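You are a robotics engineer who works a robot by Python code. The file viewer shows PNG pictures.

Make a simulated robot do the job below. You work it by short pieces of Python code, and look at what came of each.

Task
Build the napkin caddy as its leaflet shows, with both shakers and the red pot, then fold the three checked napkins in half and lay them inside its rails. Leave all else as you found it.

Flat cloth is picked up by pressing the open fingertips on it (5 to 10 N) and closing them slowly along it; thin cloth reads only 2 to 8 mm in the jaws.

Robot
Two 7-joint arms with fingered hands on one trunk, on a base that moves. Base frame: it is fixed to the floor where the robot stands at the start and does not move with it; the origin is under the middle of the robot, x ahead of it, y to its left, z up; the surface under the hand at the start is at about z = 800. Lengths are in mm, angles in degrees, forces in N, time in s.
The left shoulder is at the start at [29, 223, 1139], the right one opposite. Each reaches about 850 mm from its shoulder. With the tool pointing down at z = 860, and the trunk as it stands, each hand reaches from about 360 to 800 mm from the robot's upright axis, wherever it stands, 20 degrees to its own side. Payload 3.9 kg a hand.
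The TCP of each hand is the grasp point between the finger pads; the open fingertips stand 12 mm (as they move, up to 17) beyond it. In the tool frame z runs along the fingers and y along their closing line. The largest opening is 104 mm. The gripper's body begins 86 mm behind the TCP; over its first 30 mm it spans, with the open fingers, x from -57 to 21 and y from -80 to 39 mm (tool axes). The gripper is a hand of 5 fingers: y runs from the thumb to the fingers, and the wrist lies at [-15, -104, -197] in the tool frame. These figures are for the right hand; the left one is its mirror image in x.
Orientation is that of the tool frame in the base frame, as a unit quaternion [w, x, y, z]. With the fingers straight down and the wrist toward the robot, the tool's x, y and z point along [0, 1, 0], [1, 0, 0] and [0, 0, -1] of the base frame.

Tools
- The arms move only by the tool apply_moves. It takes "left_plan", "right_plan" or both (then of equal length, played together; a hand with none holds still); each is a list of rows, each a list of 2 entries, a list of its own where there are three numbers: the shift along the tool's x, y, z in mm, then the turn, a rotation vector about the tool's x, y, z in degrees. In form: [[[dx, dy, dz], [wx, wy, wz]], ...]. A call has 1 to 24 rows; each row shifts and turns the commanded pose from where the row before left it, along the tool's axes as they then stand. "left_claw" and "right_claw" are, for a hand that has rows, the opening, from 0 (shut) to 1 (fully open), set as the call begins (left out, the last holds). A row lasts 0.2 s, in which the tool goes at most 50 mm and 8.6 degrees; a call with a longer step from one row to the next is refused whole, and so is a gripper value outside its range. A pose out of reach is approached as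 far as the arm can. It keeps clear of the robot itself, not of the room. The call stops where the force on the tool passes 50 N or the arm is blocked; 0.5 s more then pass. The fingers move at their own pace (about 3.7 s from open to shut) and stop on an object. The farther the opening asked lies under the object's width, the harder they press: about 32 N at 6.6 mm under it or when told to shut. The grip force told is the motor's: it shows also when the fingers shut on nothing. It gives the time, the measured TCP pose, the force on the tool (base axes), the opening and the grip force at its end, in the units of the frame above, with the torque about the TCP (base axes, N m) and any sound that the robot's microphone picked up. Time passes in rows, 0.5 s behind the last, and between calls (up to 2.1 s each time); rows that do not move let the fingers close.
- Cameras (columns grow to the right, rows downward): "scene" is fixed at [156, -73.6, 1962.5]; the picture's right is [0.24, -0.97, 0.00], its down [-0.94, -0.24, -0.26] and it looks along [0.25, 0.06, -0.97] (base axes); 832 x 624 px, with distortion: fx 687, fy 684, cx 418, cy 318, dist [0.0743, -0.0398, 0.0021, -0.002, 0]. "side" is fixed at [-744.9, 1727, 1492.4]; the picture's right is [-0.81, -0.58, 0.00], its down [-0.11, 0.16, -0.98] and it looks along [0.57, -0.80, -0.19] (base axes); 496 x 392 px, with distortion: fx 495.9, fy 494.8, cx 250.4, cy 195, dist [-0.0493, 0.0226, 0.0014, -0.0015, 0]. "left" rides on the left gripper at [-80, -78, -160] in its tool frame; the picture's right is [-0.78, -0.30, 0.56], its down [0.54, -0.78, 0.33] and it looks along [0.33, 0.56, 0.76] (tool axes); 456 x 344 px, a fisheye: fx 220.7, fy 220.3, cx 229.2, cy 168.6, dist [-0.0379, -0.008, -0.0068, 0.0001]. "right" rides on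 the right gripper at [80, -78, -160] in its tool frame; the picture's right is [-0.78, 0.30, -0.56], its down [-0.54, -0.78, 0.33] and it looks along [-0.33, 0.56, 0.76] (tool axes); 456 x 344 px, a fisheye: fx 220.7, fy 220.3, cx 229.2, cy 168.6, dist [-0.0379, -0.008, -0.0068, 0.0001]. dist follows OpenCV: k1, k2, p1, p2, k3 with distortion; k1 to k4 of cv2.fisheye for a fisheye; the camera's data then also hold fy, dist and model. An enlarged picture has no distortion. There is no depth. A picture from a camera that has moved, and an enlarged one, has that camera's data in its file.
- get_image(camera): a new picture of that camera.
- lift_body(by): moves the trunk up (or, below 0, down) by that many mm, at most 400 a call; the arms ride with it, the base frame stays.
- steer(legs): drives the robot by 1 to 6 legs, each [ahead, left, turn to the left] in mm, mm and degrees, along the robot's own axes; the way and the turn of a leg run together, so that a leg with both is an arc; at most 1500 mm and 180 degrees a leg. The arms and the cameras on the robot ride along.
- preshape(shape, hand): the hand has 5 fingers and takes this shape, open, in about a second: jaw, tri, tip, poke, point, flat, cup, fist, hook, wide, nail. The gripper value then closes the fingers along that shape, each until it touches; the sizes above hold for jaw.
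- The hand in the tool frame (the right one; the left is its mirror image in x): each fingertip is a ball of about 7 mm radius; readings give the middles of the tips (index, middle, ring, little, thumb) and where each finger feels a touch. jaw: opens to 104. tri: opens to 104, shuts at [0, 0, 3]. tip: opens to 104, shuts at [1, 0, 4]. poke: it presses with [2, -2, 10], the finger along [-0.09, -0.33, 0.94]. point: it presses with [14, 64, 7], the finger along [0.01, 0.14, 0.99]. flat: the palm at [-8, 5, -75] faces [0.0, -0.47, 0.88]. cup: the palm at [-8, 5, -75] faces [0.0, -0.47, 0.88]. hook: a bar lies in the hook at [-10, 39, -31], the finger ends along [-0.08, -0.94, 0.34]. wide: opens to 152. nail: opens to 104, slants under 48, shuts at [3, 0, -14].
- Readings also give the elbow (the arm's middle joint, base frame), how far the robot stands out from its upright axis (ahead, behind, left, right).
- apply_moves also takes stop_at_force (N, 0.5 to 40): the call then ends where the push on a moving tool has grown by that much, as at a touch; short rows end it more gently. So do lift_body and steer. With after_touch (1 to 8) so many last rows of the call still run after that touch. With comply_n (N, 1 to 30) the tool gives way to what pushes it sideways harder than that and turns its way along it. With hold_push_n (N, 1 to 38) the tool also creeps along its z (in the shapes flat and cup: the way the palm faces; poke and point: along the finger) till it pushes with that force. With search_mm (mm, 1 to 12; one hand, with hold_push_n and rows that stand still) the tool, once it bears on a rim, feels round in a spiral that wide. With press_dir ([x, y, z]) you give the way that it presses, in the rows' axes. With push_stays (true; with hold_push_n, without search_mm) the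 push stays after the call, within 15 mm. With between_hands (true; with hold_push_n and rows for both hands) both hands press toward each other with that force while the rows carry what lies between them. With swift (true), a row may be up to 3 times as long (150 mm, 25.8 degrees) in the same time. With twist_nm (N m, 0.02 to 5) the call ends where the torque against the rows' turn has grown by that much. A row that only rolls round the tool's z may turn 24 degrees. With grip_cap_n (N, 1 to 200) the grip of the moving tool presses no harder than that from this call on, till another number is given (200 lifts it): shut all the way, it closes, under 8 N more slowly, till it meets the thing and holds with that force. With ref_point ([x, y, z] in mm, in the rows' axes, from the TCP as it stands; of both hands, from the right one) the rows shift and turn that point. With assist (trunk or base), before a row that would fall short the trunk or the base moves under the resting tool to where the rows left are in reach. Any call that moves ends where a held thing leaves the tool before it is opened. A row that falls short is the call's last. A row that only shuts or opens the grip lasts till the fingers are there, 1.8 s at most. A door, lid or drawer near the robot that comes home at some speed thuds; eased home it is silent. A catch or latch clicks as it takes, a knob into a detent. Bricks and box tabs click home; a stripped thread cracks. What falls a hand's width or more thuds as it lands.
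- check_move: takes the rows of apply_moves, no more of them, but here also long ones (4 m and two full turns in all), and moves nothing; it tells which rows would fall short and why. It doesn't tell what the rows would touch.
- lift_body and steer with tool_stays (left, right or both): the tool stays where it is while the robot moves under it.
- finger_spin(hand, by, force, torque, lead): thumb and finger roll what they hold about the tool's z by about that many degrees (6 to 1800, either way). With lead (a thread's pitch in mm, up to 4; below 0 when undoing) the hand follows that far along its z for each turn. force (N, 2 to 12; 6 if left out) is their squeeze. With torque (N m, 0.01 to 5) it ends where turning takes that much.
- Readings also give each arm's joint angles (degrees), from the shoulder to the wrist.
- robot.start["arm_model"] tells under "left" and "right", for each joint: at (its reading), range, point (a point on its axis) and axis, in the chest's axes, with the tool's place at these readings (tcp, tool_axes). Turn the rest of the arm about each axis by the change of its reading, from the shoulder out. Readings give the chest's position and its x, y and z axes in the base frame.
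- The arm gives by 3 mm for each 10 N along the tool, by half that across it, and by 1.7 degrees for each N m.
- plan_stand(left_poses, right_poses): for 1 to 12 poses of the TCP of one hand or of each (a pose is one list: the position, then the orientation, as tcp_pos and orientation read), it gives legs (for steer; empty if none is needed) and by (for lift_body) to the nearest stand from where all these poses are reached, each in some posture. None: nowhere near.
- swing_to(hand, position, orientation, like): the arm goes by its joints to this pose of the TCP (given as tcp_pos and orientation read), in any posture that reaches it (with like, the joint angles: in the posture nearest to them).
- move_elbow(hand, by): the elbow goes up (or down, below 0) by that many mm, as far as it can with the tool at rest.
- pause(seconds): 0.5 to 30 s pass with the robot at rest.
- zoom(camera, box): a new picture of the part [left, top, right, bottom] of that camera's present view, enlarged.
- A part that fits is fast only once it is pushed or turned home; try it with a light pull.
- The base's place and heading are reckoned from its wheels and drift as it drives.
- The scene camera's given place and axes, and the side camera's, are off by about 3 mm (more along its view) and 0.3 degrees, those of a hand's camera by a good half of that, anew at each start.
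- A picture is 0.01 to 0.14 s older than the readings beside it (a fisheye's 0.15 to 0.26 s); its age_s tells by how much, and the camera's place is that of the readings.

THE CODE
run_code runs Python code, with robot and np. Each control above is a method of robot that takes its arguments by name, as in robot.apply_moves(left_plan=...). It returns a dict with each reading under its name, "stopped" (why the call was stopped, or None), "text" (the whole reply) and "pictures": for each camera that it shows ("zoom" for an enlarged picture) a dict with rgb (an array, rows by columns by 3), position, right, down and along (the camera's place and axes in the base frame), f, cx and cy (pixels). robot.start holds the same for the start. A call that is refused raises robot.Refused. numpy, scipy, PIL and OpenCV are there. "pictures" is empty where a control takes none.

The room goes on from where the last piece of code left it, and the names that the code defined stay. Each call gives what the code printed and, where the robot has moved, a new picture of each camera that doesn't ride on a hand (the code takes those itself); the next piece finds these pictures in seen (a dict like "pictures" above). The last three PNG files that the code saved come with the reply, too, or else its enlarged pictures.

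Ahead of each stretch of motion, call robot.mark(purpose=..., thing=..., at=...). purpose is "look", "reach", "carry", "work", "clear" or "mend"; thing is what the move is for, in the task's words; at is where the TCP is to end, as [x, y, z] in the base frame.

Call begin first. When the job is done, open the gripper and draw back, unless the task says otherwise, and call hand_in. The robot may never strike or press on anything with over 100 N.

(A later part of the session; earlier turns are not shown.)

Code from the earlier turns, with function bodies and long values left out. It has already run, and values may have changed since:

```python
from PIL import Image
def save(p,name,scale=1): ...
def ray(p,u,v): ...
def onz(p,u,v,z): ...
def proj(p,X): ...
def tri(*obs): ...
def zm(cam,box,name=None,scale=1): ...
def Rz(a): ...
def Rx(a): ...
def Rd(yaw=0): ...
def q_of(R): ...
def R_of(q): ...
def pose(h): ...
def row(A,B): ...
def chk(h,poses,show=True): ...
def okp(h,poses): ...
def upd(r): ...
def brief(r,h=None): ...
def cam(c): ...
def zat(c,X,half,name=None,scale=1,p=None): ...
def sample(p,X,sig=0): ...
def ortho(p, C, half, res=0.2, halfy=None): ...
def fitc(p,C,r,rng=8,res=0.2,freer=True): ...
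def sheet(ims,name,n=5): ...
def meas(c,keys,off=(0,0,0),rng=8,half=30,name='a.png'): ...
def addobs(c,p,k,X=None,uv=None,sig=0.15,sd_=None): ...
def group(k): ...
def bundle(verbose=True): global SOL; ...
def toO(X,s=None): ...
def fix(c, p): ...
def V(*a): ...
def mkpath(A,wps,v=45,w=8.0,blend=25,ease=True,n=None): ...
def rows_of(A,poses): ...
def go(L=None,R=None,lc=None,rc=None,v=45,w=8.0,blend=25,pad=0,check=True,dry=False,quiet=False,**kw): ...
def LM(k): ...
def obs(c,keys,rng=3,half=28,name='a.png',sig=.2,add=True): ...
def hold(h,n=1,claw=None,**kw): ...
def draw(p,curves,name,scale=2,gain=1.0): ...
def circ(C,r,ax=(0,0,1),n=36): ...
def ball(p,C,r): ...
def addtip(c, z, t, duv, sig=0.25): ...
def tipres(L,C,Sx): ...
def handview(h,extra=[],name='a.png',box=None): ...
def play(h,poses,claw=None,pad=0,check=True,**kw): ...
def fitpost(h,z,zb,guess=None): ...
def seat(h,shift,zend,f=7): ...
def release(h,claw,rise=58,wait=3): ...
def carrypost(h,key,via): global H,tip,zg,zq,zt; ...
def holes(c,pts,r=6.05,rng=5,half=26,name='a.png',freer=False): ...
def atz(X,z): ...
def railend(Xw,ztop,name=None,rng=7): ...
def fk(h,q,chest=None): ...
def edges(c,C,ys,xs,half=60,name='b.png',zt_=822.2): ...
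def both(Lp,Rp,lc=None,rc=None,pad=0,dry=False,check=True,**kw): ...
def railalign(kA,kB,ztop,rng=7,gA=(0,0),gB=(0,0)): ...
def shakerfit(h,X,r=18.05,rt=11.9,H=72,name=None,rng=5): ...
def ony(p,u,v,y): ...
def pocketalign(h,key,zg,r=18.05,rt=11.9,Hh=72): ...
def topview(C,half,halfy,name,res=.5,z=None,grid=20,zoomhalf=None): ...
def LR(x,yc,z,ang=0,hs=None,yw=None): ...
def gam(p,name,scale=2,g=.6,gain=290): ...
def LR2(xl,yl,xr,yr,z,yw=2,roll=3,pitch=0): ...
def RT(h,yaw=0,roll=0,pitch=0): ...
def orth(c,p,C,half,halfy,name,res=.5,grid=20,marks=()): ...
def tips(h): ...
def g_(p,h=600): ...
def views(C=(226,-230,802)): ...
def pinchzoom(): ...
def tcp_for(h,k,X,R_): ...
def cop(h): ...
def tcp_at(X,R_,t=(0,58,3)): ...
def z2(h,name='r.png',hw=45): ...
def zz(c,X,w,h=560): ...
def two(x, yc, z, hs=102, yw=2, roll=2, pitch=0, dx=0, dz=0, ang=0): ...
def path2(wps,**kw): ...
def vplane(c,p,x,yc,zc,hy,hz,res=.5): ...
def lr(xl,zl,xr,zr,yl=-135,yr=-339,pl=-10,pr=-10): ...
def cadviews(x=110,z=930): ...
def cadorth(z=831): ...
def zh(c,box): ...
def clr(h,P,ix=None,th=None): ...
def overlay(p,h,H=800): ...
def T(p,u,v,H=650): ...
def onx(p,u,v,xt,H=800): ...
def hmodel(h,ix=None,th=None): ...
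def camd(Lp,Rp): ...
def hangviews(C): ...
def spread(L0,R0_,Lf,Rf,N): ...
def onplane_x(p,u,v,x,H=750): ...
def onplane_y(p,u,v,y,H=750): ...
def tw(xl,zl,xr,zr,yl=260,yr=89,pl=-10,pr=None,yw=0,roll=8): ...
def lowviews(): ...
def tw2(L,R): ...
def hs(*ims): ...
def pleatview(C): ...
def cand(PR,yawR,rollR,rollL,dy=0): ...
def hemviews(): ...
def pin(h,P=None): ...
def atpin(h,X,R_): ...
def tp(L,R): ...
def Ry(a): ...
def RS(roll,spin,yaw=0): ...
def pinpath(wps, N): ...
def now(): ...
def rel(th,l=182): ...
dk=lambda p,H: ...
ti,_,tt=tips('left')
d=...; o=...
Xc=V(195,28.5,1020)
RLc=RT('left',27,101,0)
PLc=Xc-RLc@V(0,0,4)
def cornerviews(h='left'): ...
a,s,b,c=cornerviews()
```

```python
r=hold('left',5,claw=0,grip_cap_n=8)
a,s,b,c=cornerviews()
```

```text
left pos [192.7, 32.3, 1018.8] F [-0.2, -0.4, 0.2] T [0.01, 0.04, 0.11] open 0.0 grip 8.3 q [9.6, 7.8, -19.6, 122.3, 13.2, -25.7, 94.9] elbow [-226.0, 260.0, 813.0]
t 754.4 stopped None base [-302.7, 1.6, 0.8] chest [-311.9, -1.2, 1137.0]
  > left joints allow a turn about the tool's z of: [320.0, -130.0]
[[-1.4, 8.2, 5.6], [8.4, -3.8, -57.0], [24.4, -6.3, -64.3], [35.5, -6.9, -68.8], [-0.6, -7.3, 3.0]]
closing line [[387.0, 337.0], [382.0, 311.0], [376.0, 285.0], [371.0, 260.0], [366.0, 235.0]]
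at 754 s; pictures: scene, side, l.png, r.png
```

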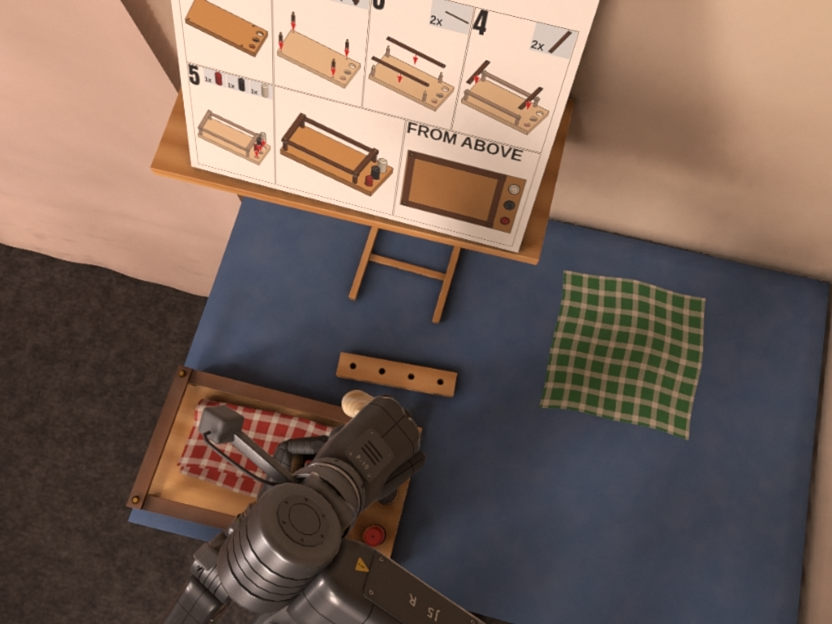

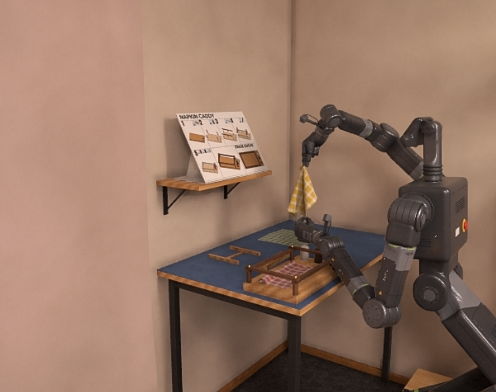

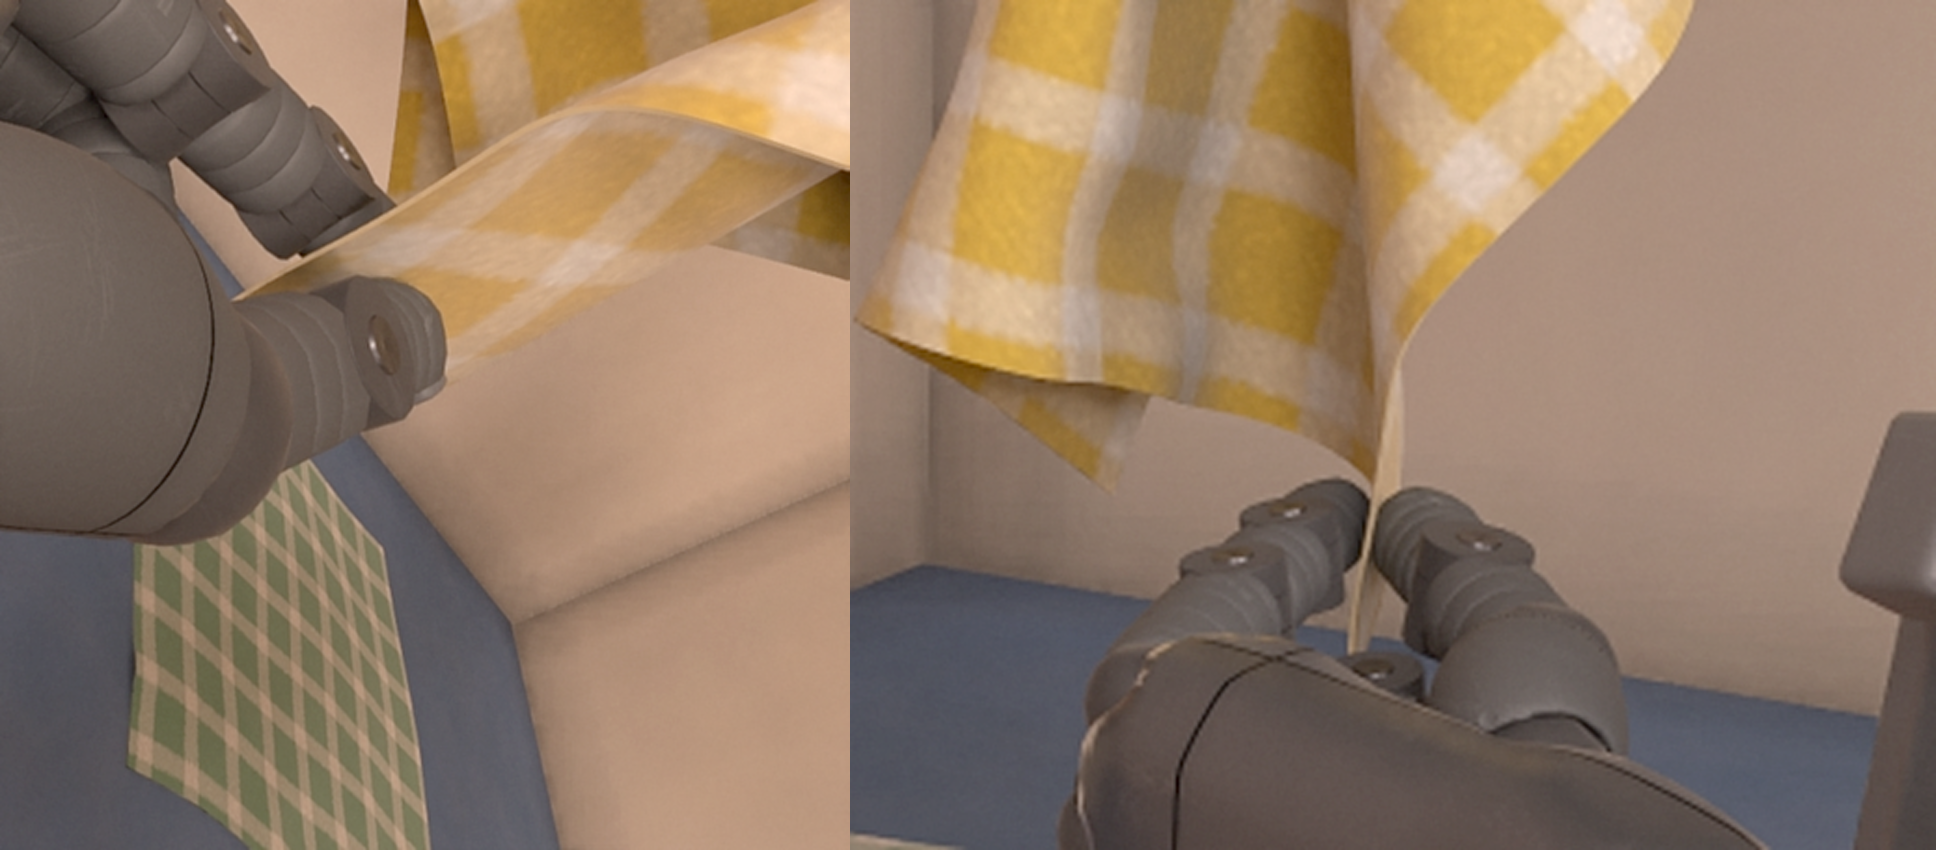

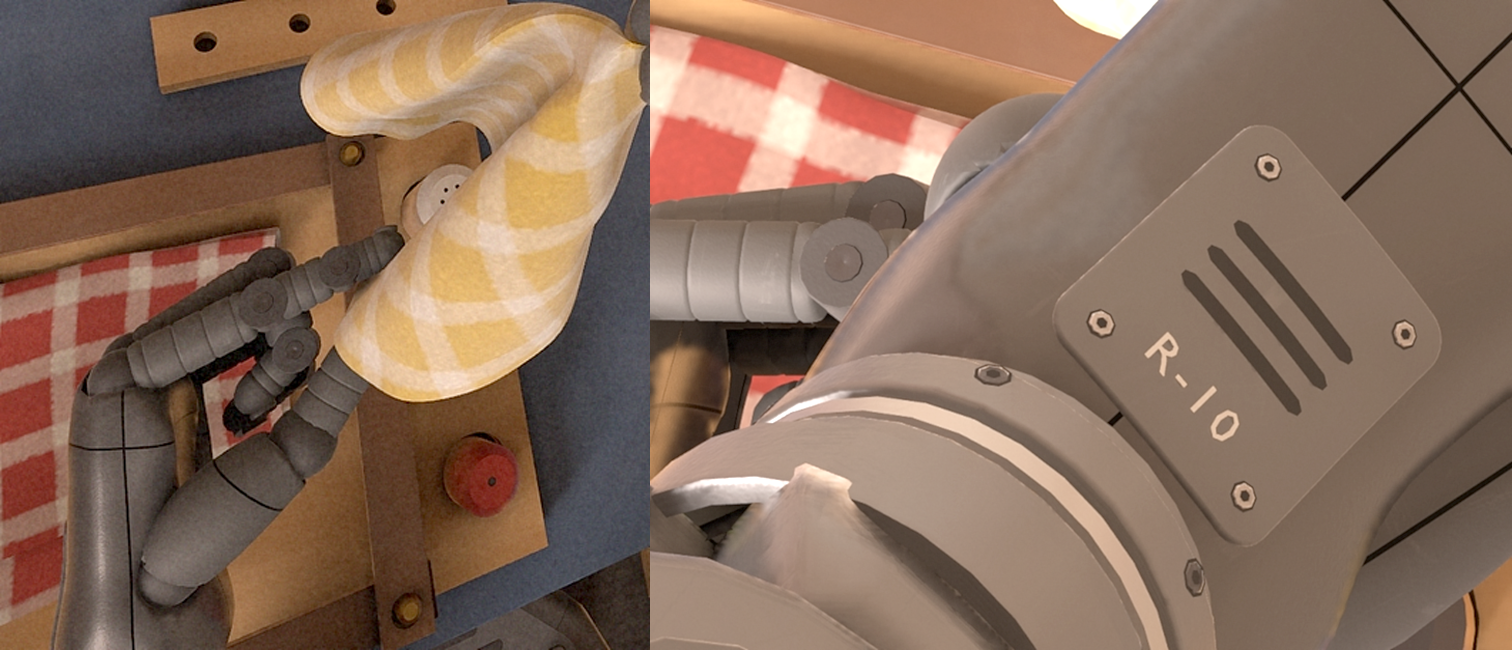

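```python
n0=now(); print(n0[0][0],n0[1][0],np.linalg.norm(n0[0][0]-n0[1][0]))
def dirv(th,l): return l*V(0,np.sin(np.radians(th)),-np.cos(np.radians(th)))
R1=V(208,-10,1185);R2=V(200,10,1088)
wps=[n0,((R1+dirv(72,203),RT('left',10,60,0)),(R1,RT('right',-15,28,0))),((R2+dirv(146,200),RT('left',0,18,0)),(R2,RT('right',0,78,0)))]
A,B=pinpath(wps,23)
for P,Q in list(zip(A,B))[::2]: print(np.round(P[0]),np.round(Q[0]),round(np.linalg.norm(pin('left',P)-pin('right',Q))),camd(P,Q),clr('left',P)[0][0])
both(A,B,dry=True)
```

```text
[ 194.92   28.91 1020.6 ] [ 215.27   -0.92 1231.92] 214.3818585082274
[ 194.   44. 1022.] [ 214.   -4. 1236.] 214 367.0 ('rs', (np.float64(85.1), 55))
[ 198.   89. 1037.] [ 212.   -8. 1232.] 212 347.0 ('far', (np.float64(109.4), 57))
[ 201.  126. 1055.] [ 211.  -10. 1224.] 210 329.0 ('far', (np.float64(131.2), 55))
[ 204.  154. 1076.] [ 209.  -10. 1214.] 208 312.0 ('far', (np.float64(155.7), 55))
[ 206.  173. 1096.] [ 208.  -10. 1204.] 206 299.0 ('far', (np.float64(181.3), 55))
[ 207.  185. 1115.] [ 207.  -11. 1193.] 204 288.0 ('far', (np.float64(207.1), 55))
[ 207.  189. 1135.] [ 207.  -15. 1181.] 203 289.0 ('p4', (np.float64(231.1), 55))
[ 206.  191. 1158.] [ 206.  -19. 1165.] 202 299.0 ('p4', (np.float64(260.9), 55))
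[ 205.  186. 1185.] [ 205.  -18. 1145.] 202 309.0 ('far', (np.float64(293.8), 0))
[ 203.  173. 1214.] [ 203.  -14. 1122.] 201 318.0 ('far', (np.float64(322.3), 0))
[ 201.  149. 1241.] [ 201.   -4. 1101.] 200 326.0 ('far', (np.float64(349.2), 0))
[ 200.  124. 1258.] [ 200.    6. 1088.] 200 330.0 ('p2', (np.float64(363.1), 0))
CHECK 23 every row is in reach
left fingertips at the last pose, as now bent (base frame): [[207.0, 121.0, 1253.0], [196.0, 149.0, 1309.0], [193.0, 166.0, 1311.0], [193.0, 179.0, 1312.0], [193.0, 123.0, 1254.0]]
right fingertips at the last pose, as now bent (base frame): [[205.0, 12.0, 1091.0], [198.0, -53.0, 1091.0], [195.0, -63.0, 1076.0], [195.0, -71.0, 1066.0], [196.0, 10.0, 1085.0]]
at 754 s; pictures: scene, side
```

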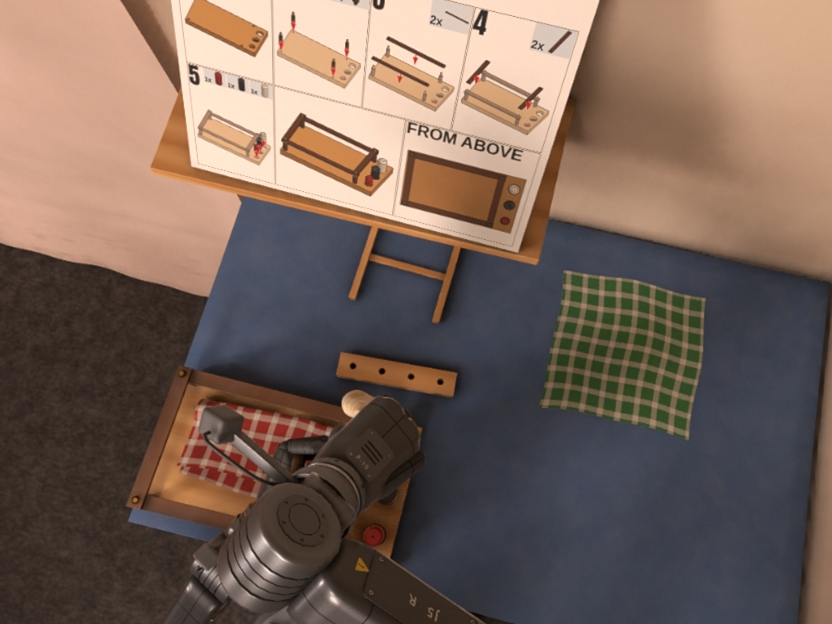

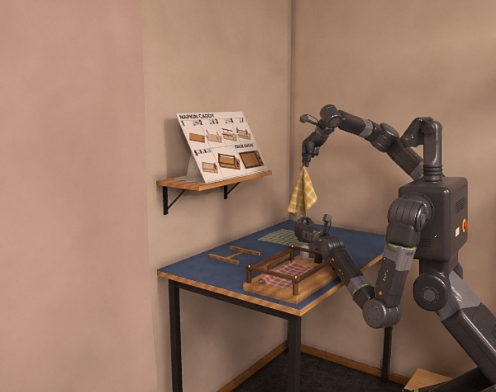

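```python
robot.mark(purpose='work',thing='yellow checked napkin (take it by two corners)',at=np.round(A[-1][0]).tolist())
r=both(A,B,pad=1)
pl,pr,zs,z3=hangviews(V(200,70,1100))
```

```text
left pos [200.8, 123.4, 1257.1] F [0.5, -0.6, 0.1] T [0.09, 0.1, 0.02] open 0.0 grip 8.3 q [108.7, 31.5, -51.3, 88.5, 77.6, -103.0, 59.1] elbow [-3.0, 383.0, 1221.0]
right pos [200.2, 6.6, 1088.5] F [-0.3, 1.1, 1.7] T [-0.21, 0.16, -0.12] open 0.0 grip 3.1 q [78.0, 48.8, -74.1, 116.4, 43.5, -22.3, 121.4] elbow [-45.0, -456.1, 1078.0]
t 760.5 stopped None base [-302.7, 1.6, 0.8] chest [-311.3, -1.7, 1138.3]
  > left joints allow a turn about the tool's z of: [110.0, -90.0]
  > right joints allow a turn about the tool's z of: [160.0, -360.0]
[[-1.4, 8.2, 5.6], [9.1, -2.0, -59.6], [24.4, -4.3, -65.6], [37.5, -5.7, -70.1], [-0.6, -7.3, 3.0]] [[4.7, -0.2, 3.5], [-8.4, -3.5, -49.6], [-24.3, -7.7, -58.5], [-36.8, -7.6, -64.5], [-5.8, -1.9, -0.5]]
at 764 s; pictures: scene, side, l.png, r.png
```

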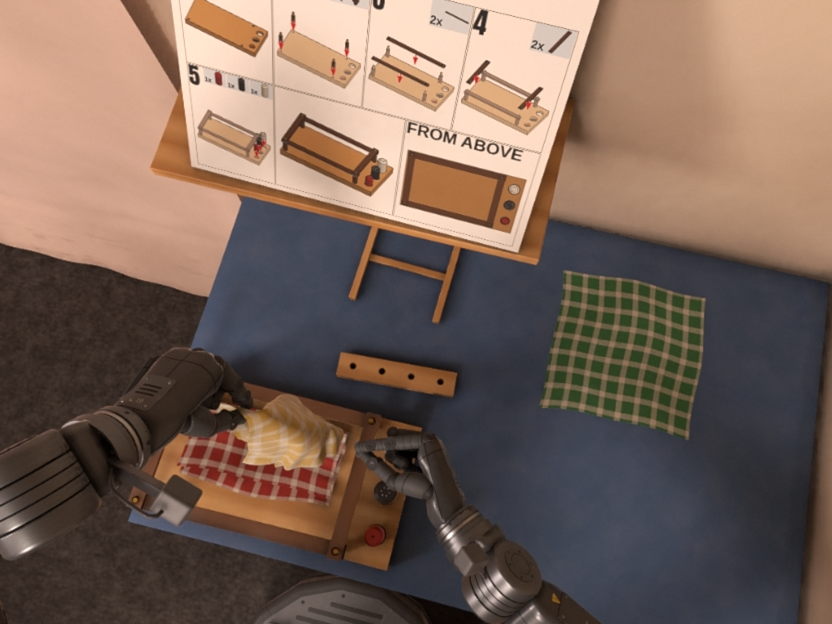

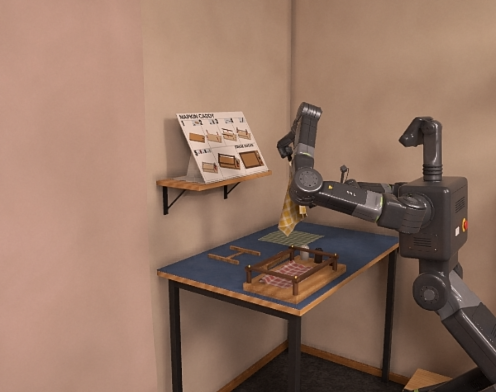

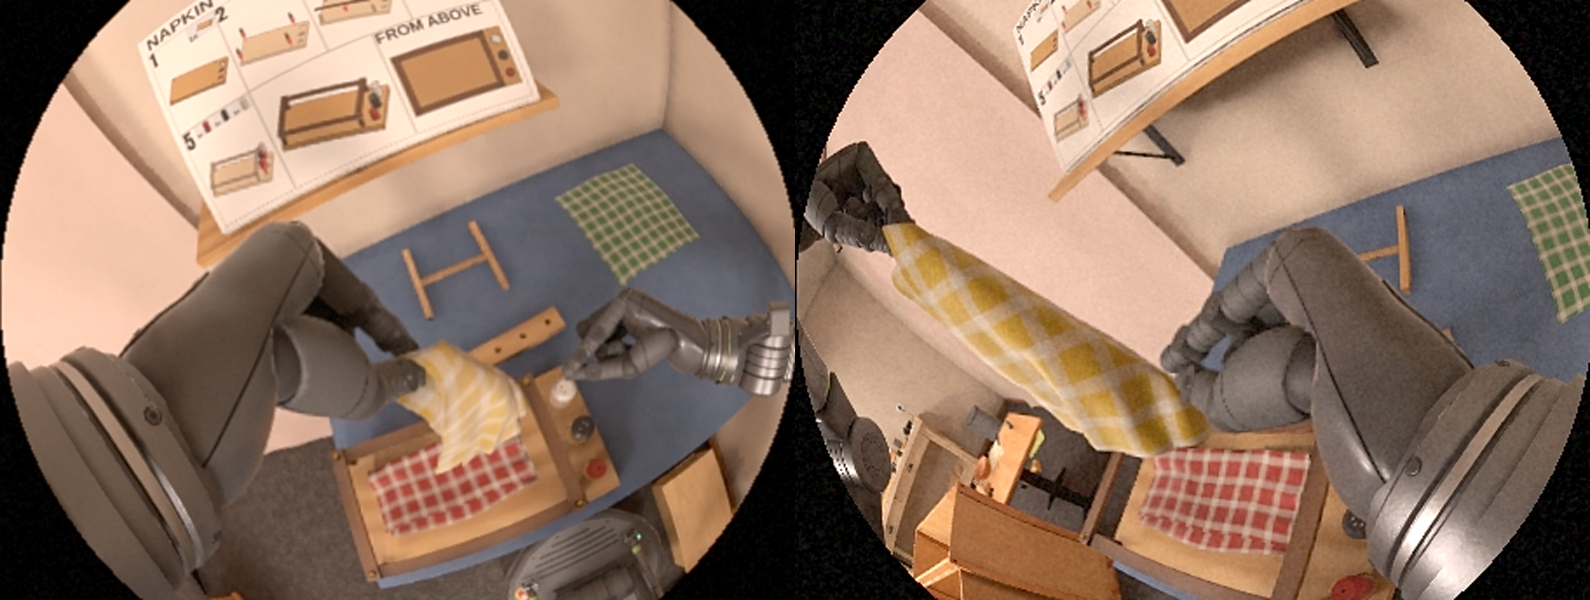

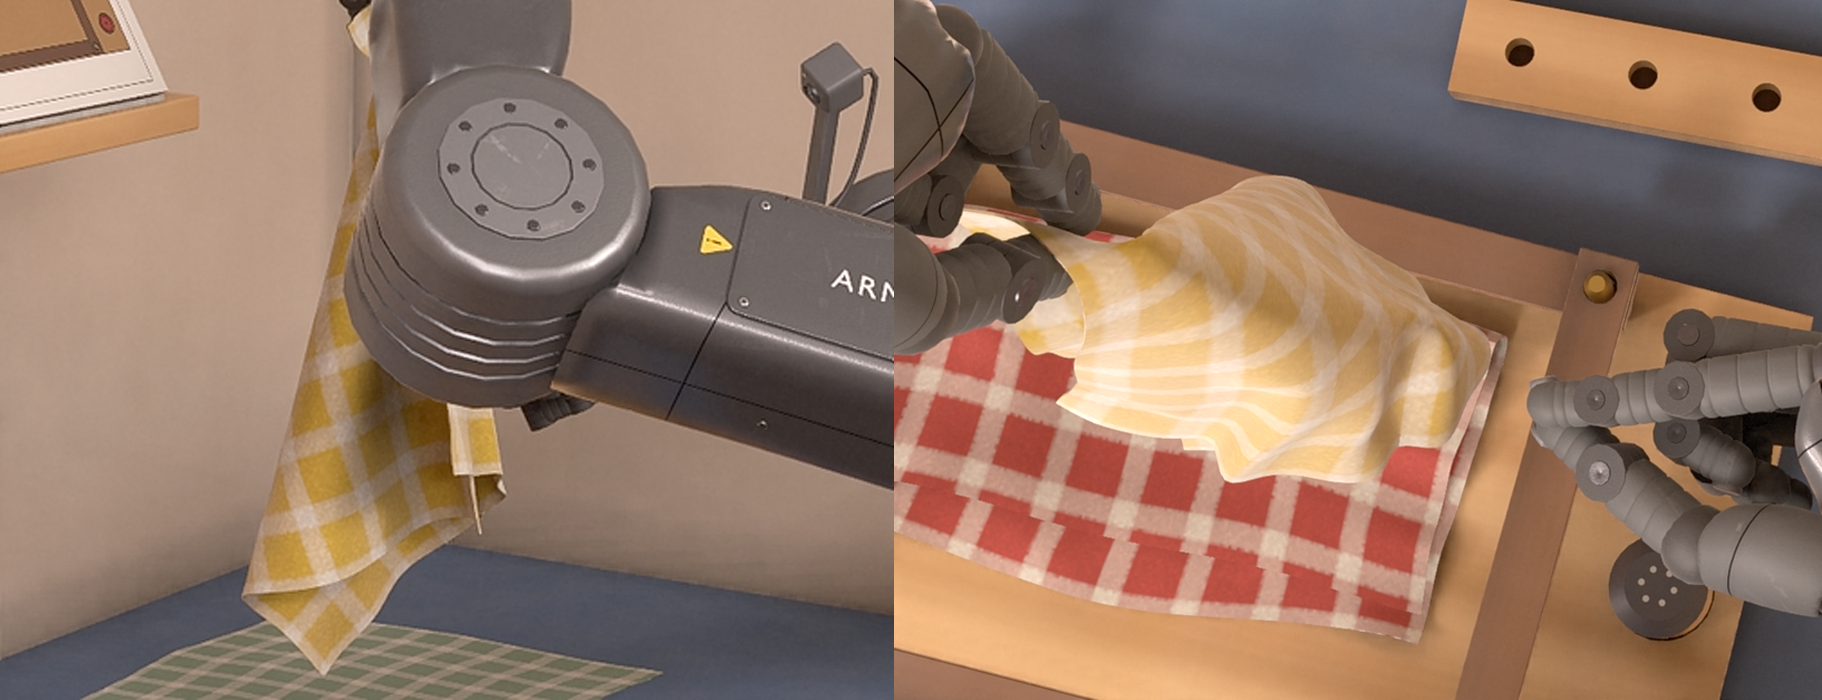

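```python
a=fix('left',zm('left',[205,175,325,295])); b=fix('right',zm('right',[40,110,250,290])); s=fix('side',zat('side',V(205,100,1020),30)); c=fix('scene',zat('scene',V(200,90,1080),70))
hs(g_(a,900),g_(b,900)).save('l.png'); hs(g_(s,750),dk(c,750)).save('r.png'); print(g_(b,900).shape,g_(s,750).shape)
```

```text
(900, 900, 3) (750, 958, 3)
at 765 s; pictures: l.png, r.png
```

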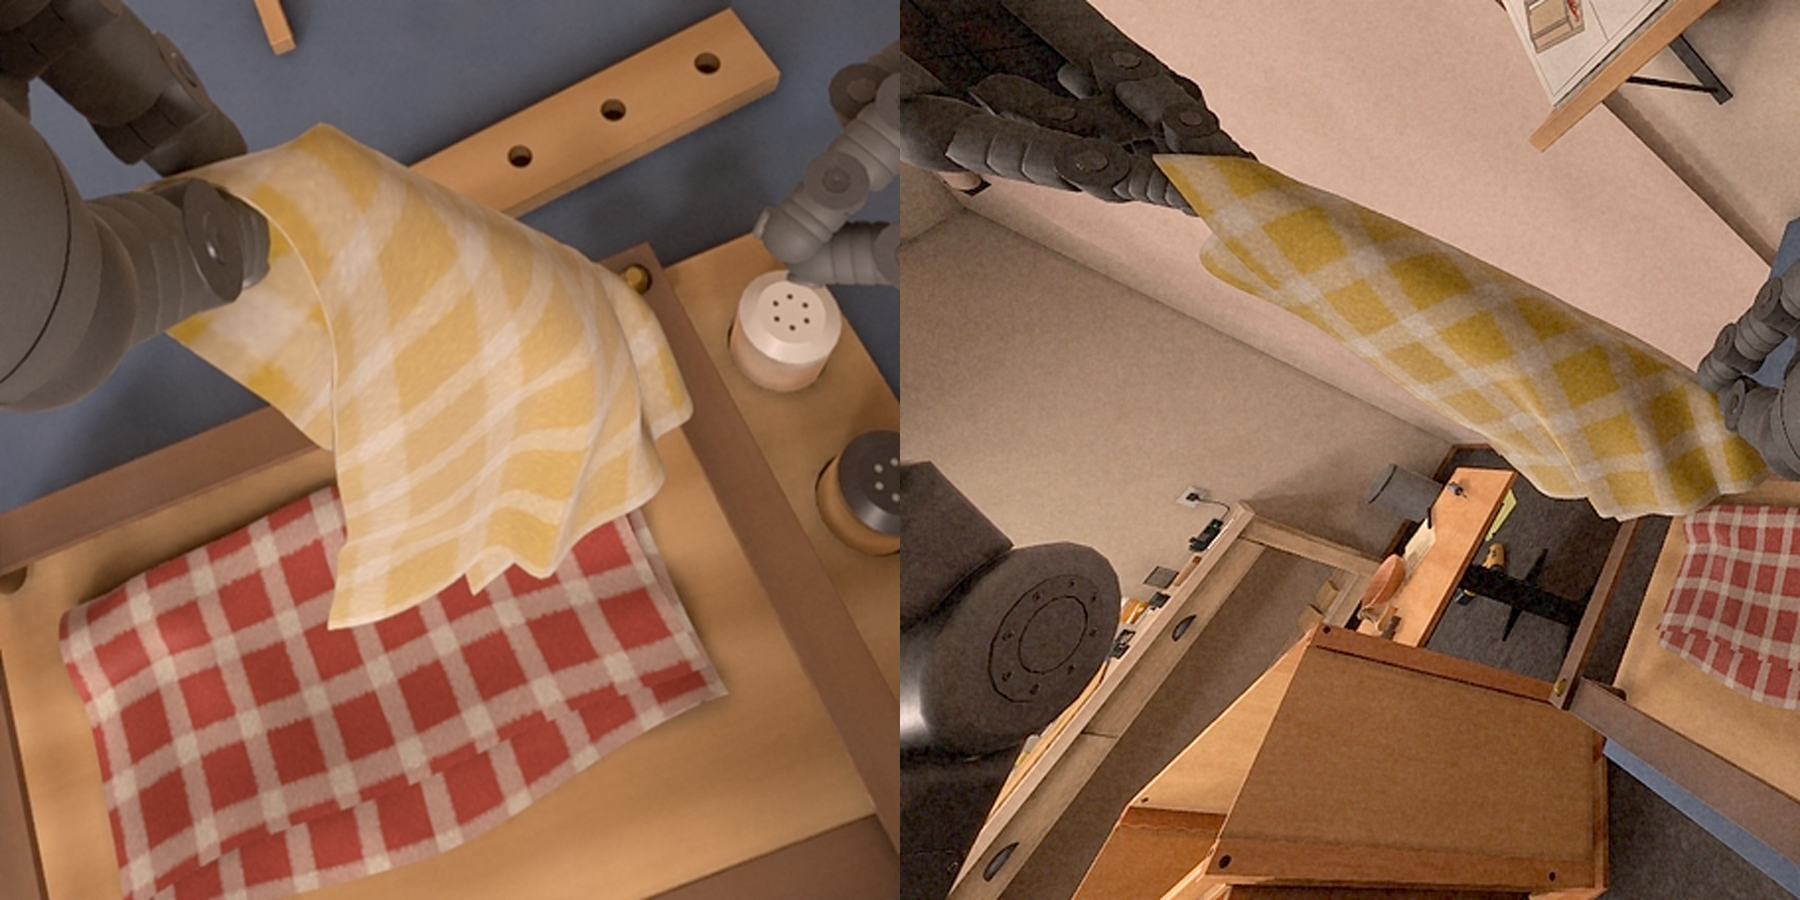

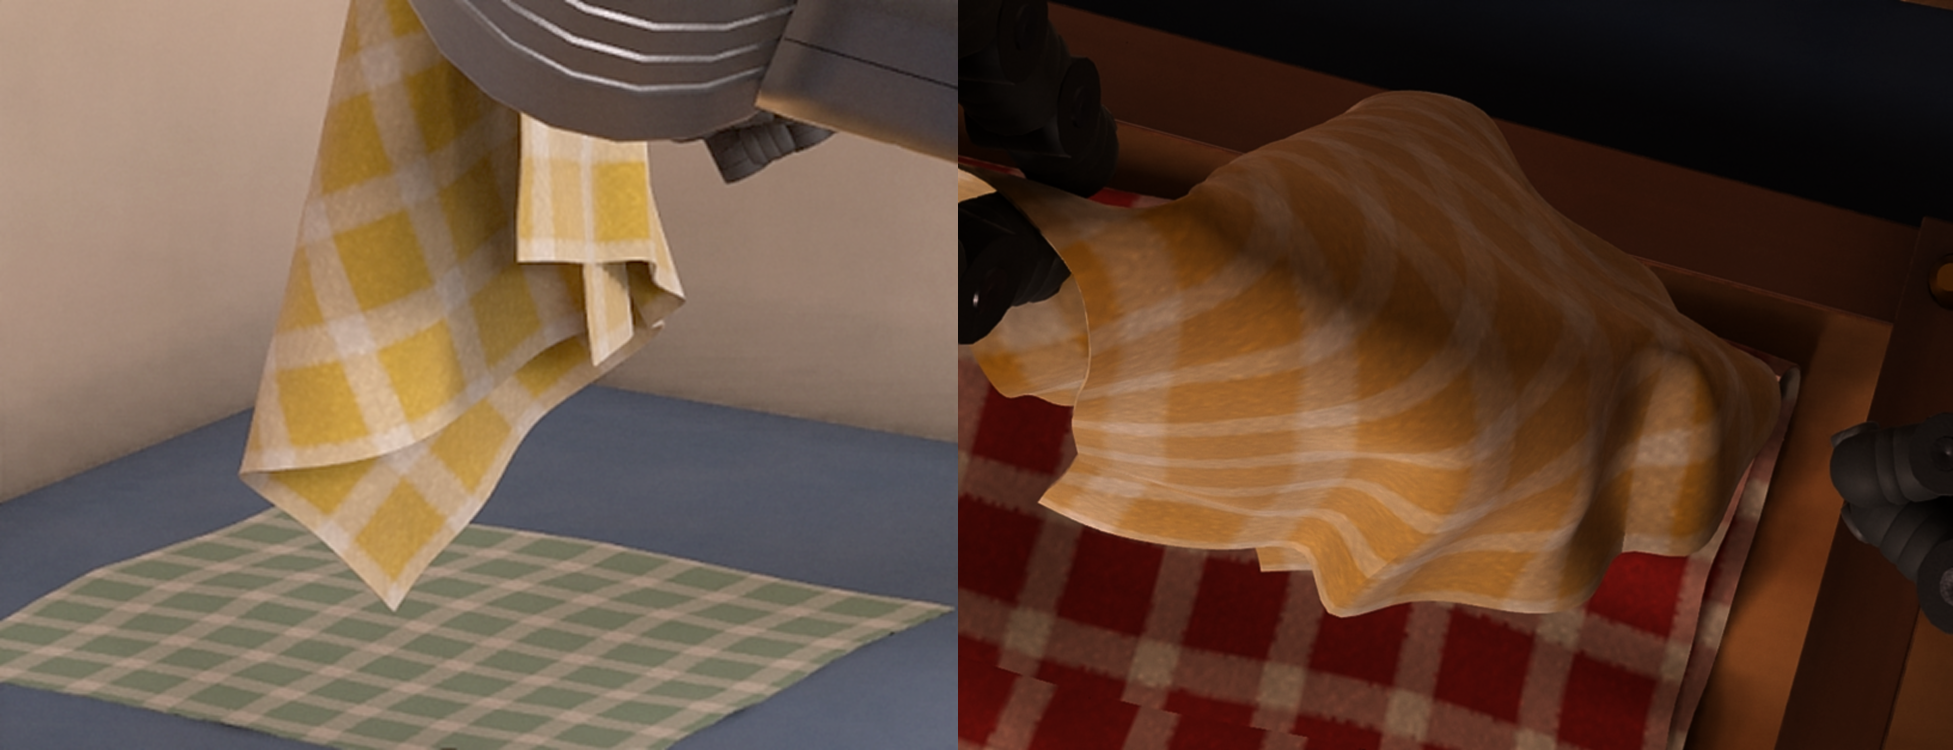

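```python
print('corner',tri(T(a,328,630,900),T(c,82,503,750),T(s,518,262,750)))
print('other',tri(T(a,472,597,900),T(c,302,570,750),T(s,595,365,750)))
print('bottom',onz(*T(s,395,608,750),940))
print('hem pt',tri(T(a,420,605,900),T(c,200,543,750)),tri(T(a,470,572,900),T(c,300,547,750)))
print('edge up',tri(T(a,348,540,900),T(c,120,455,750)))
PL_=pin('left');print(PL_)
for yw,ro in[(90,15),(100,15),(80,25),(110,20)]:
    P=atpin('left',(215,70,1255),RT('left',yw,ro,0))
    print(yw,ro,robot.check_move(left_plan=rows_of(pose('left'),[P]))['text'][:260].replace('\n',' '))
```

```text
corner (array([ 161.4,  157.1, 1069.4]), [2.4, 1.6, 1.3])
other (array([ 159.6,  122.1, 1037.1]), [2.6, 1.8, 1.2])
bottom [265.34  40.74 940.  ]
hem pt (array([ 159.6,  135.8, 1054.5]), [1.9, 1.9]) (array([ 163.7,  121. , 1041.6]), [1.6, 1.6])
edge up (array([ 170.7,  139.7, 1114.5]), [1.4, 1.4])
[ 201.26  121.13 1253.31]
90 15 every row is in reach left fingertips at the last pose, as now bent (base frame): [[215.0, 77.0, 1254.0], [188.0, 68.0, 1314.0], [171.0, 66.0, 1316.0], [159.0, 64.0, 1317.0], [213.0, 63.0, 1256.0]]
100 15 every row is in reach left fingertips at the last pose, as now bent (base frame): [[213.0, 77.0, 1254.0], [189.0, 63.0, 1314.0], [173.0, 58.0, 1316.0], [160.0, 54.0, 1317.0], [214.0, 63.0, 1256.0]]
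80 25 every row is in reach left fingertips at the last pose, as now bent (base frame): [[216.0, 77.0, 1255.0], [179.0, 74.0, 1308.0], [161.0, 75.0, 1308.0], [149.0, 76.0, 1307.0], [212.0, 63.0, 1256.0]]
110 20 left hand would fall short: row 1 (row 1: the arm would meet the robot's body; short by 2.0 mm and 4.0 degrees; the last pose is in reach with the trunk moved by 100.0 mm; with assist the robot looks for a place from which the rows are in reach) left fingertip
at 765 s; pictures: scene, side
```

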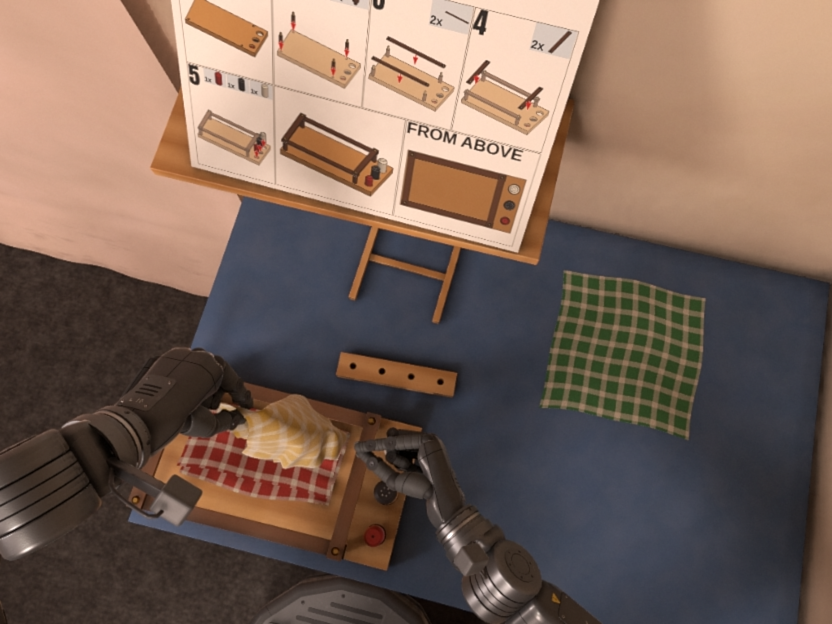

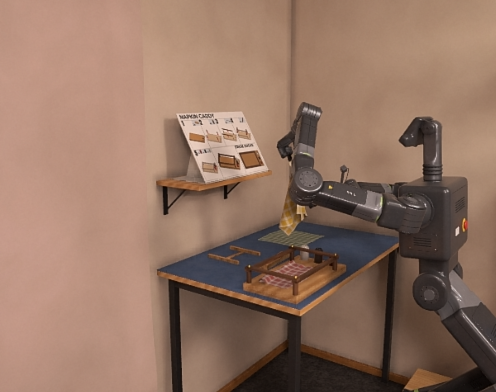

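```python
PLn=atpin('left',(232,72,1255),RT('left',95,15,0))
Xc=V(232,72,1255)+Rz(95)@(V(164,137,1075)-PL_); print(Xc)
RRc=RT('right',-82,82,0); Rpre=(Xc-RRc@V(0,0,4+62),RRc); print(np.round(Rpre[0]))
robot.mark(purpose='reach',thing='yellow checked napkin (second corner)',at=np.round(Xc).tolist())
r=go(L=[PLn],R=[(V(165,-12,1088),RT('right',-40,80,0)),Rpre],rc=.22,v=20,w=6.5,pad=5)
if r is not None: pl,pr,zs,z3=hangviews(V(215,50,1100))
```

```text
[ 219.44   33.5  1076.69]
[ 155.   24. 1086.]
left pos [230.1, 71.4, 1259.0] F [0.7, -0.4, -0.1] T [0.05, 0.11, 0.08] open 0.0 grip 8.2 q [143.2, -11.9, -131.2, 40.5, 117.1, -115.4, 126.0] elbow [-57.0, 142.0, 1366.0]
right pos [154.6, 24.2, 1085.3] F [-0.9, -0.8, -0.3] T [0.02, -0.02, 0.16] open 22.3 grip 0.1 q [42.7, -14.1, -61.4, 111.4, -66.6, -115.1, 127.8] elbow [-69.0, -125.0, 896.0]
t 769.5 stopped None base [-302.7, 1.6, 0.8] chest [-311.6, -1.3, 1137.1]
  > left joints allow a turn about the tool's z of: [220.0, 0.0]
  > right joints allow a turn about the tool's z of: [0.0, -270.0]
at 770 s; pictures: scene, side, l.png, r.png
```

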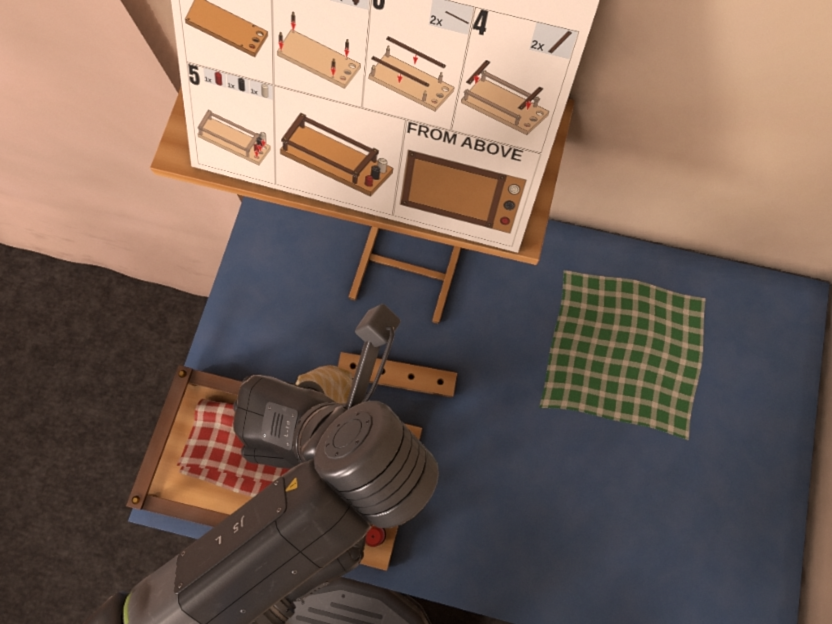

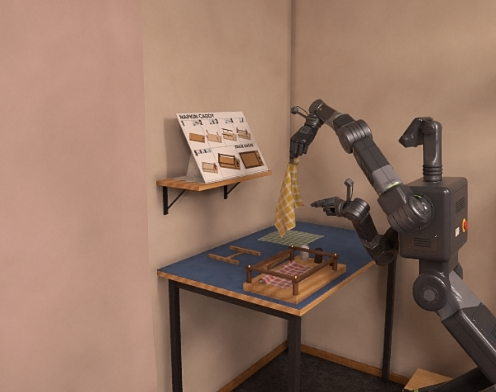

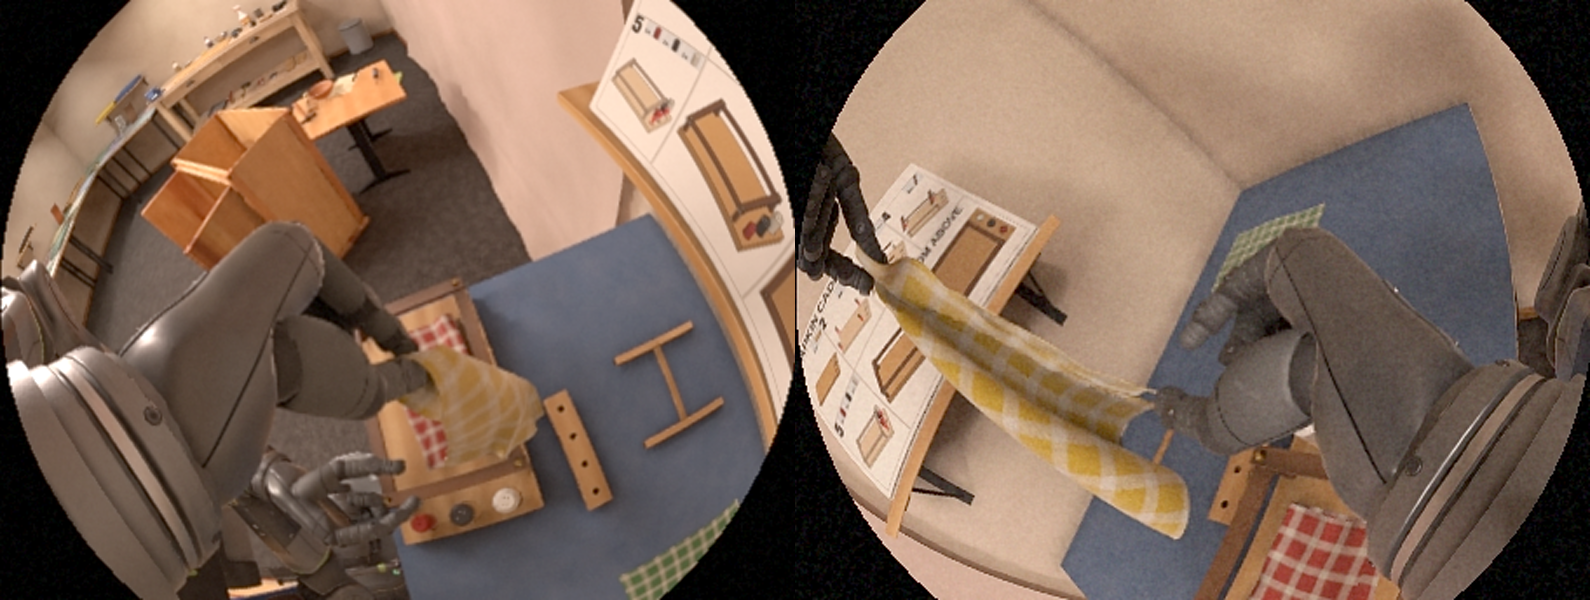

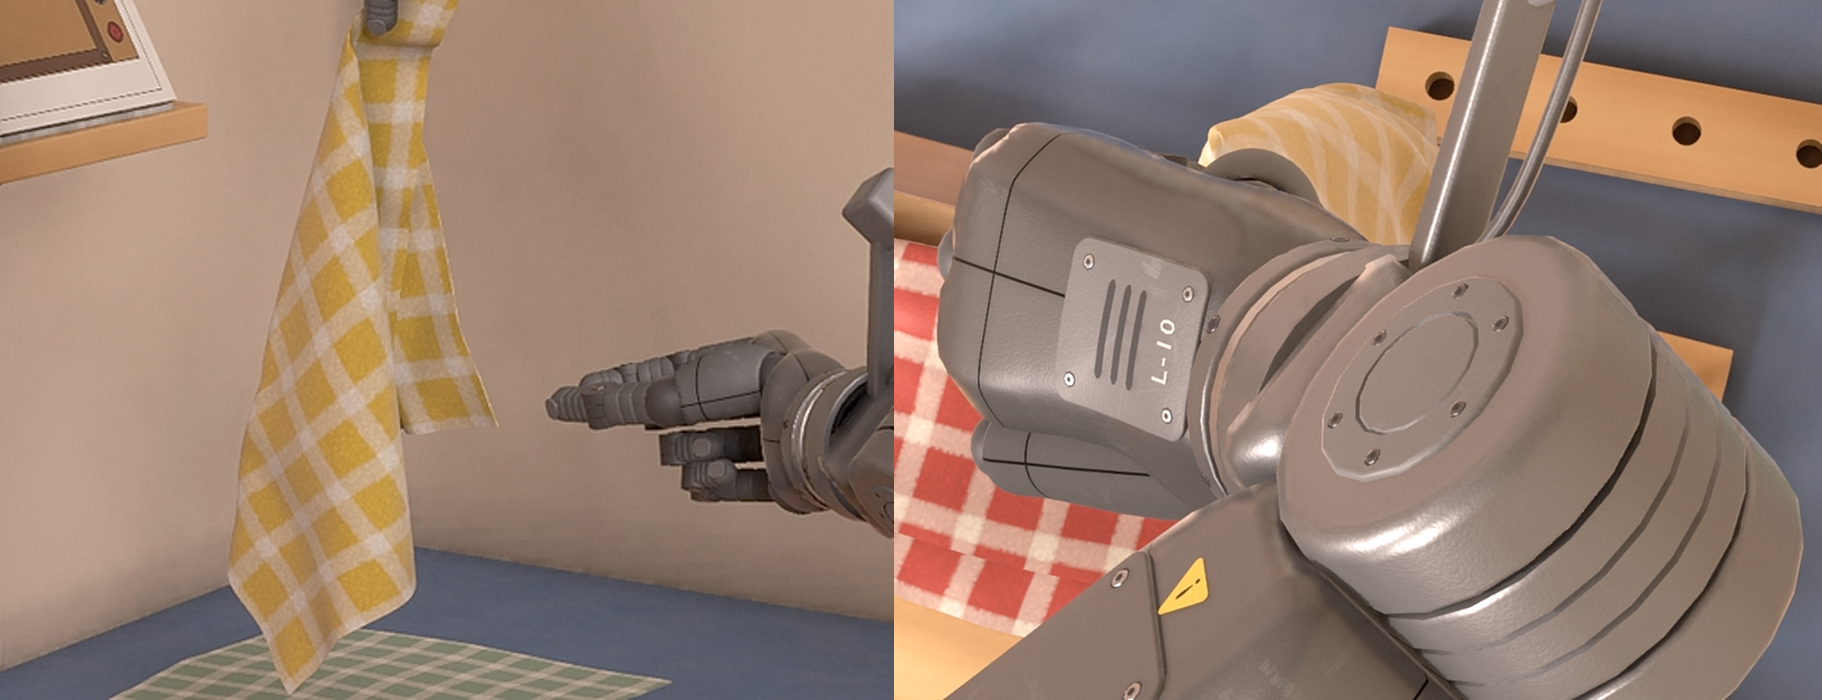

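```python
a=fix('left',zm('left',[200,225,290,315])); b=fix('right',zm('right',[150,175,250,275])); s=fix('side',zat('side',V(200,30,1080),20))
hs(g_(a,850),g_(b,850)).save('l.png'); Image.fromarray(g_(s,800)).save('r.png')
ti,_,tt=tips('right')
for nm,p,H in(('left',a,850),('right',b,850),('side',s,800)):
    k=H/p['rgb'].shape[0]; print(nm,np.round(proj(p,[ti,tt,Xc])*k))
```

```text
left [[359. 513.]
 [291. 330.]
 [583. 298.]]
right [[663. 135.]
 [569. 413.]
 [398. 337.]]
side [[815. 397.]
 [736. 444.]
 [408. 435.]]
at 770 s; pictures: l.png, r.png
```

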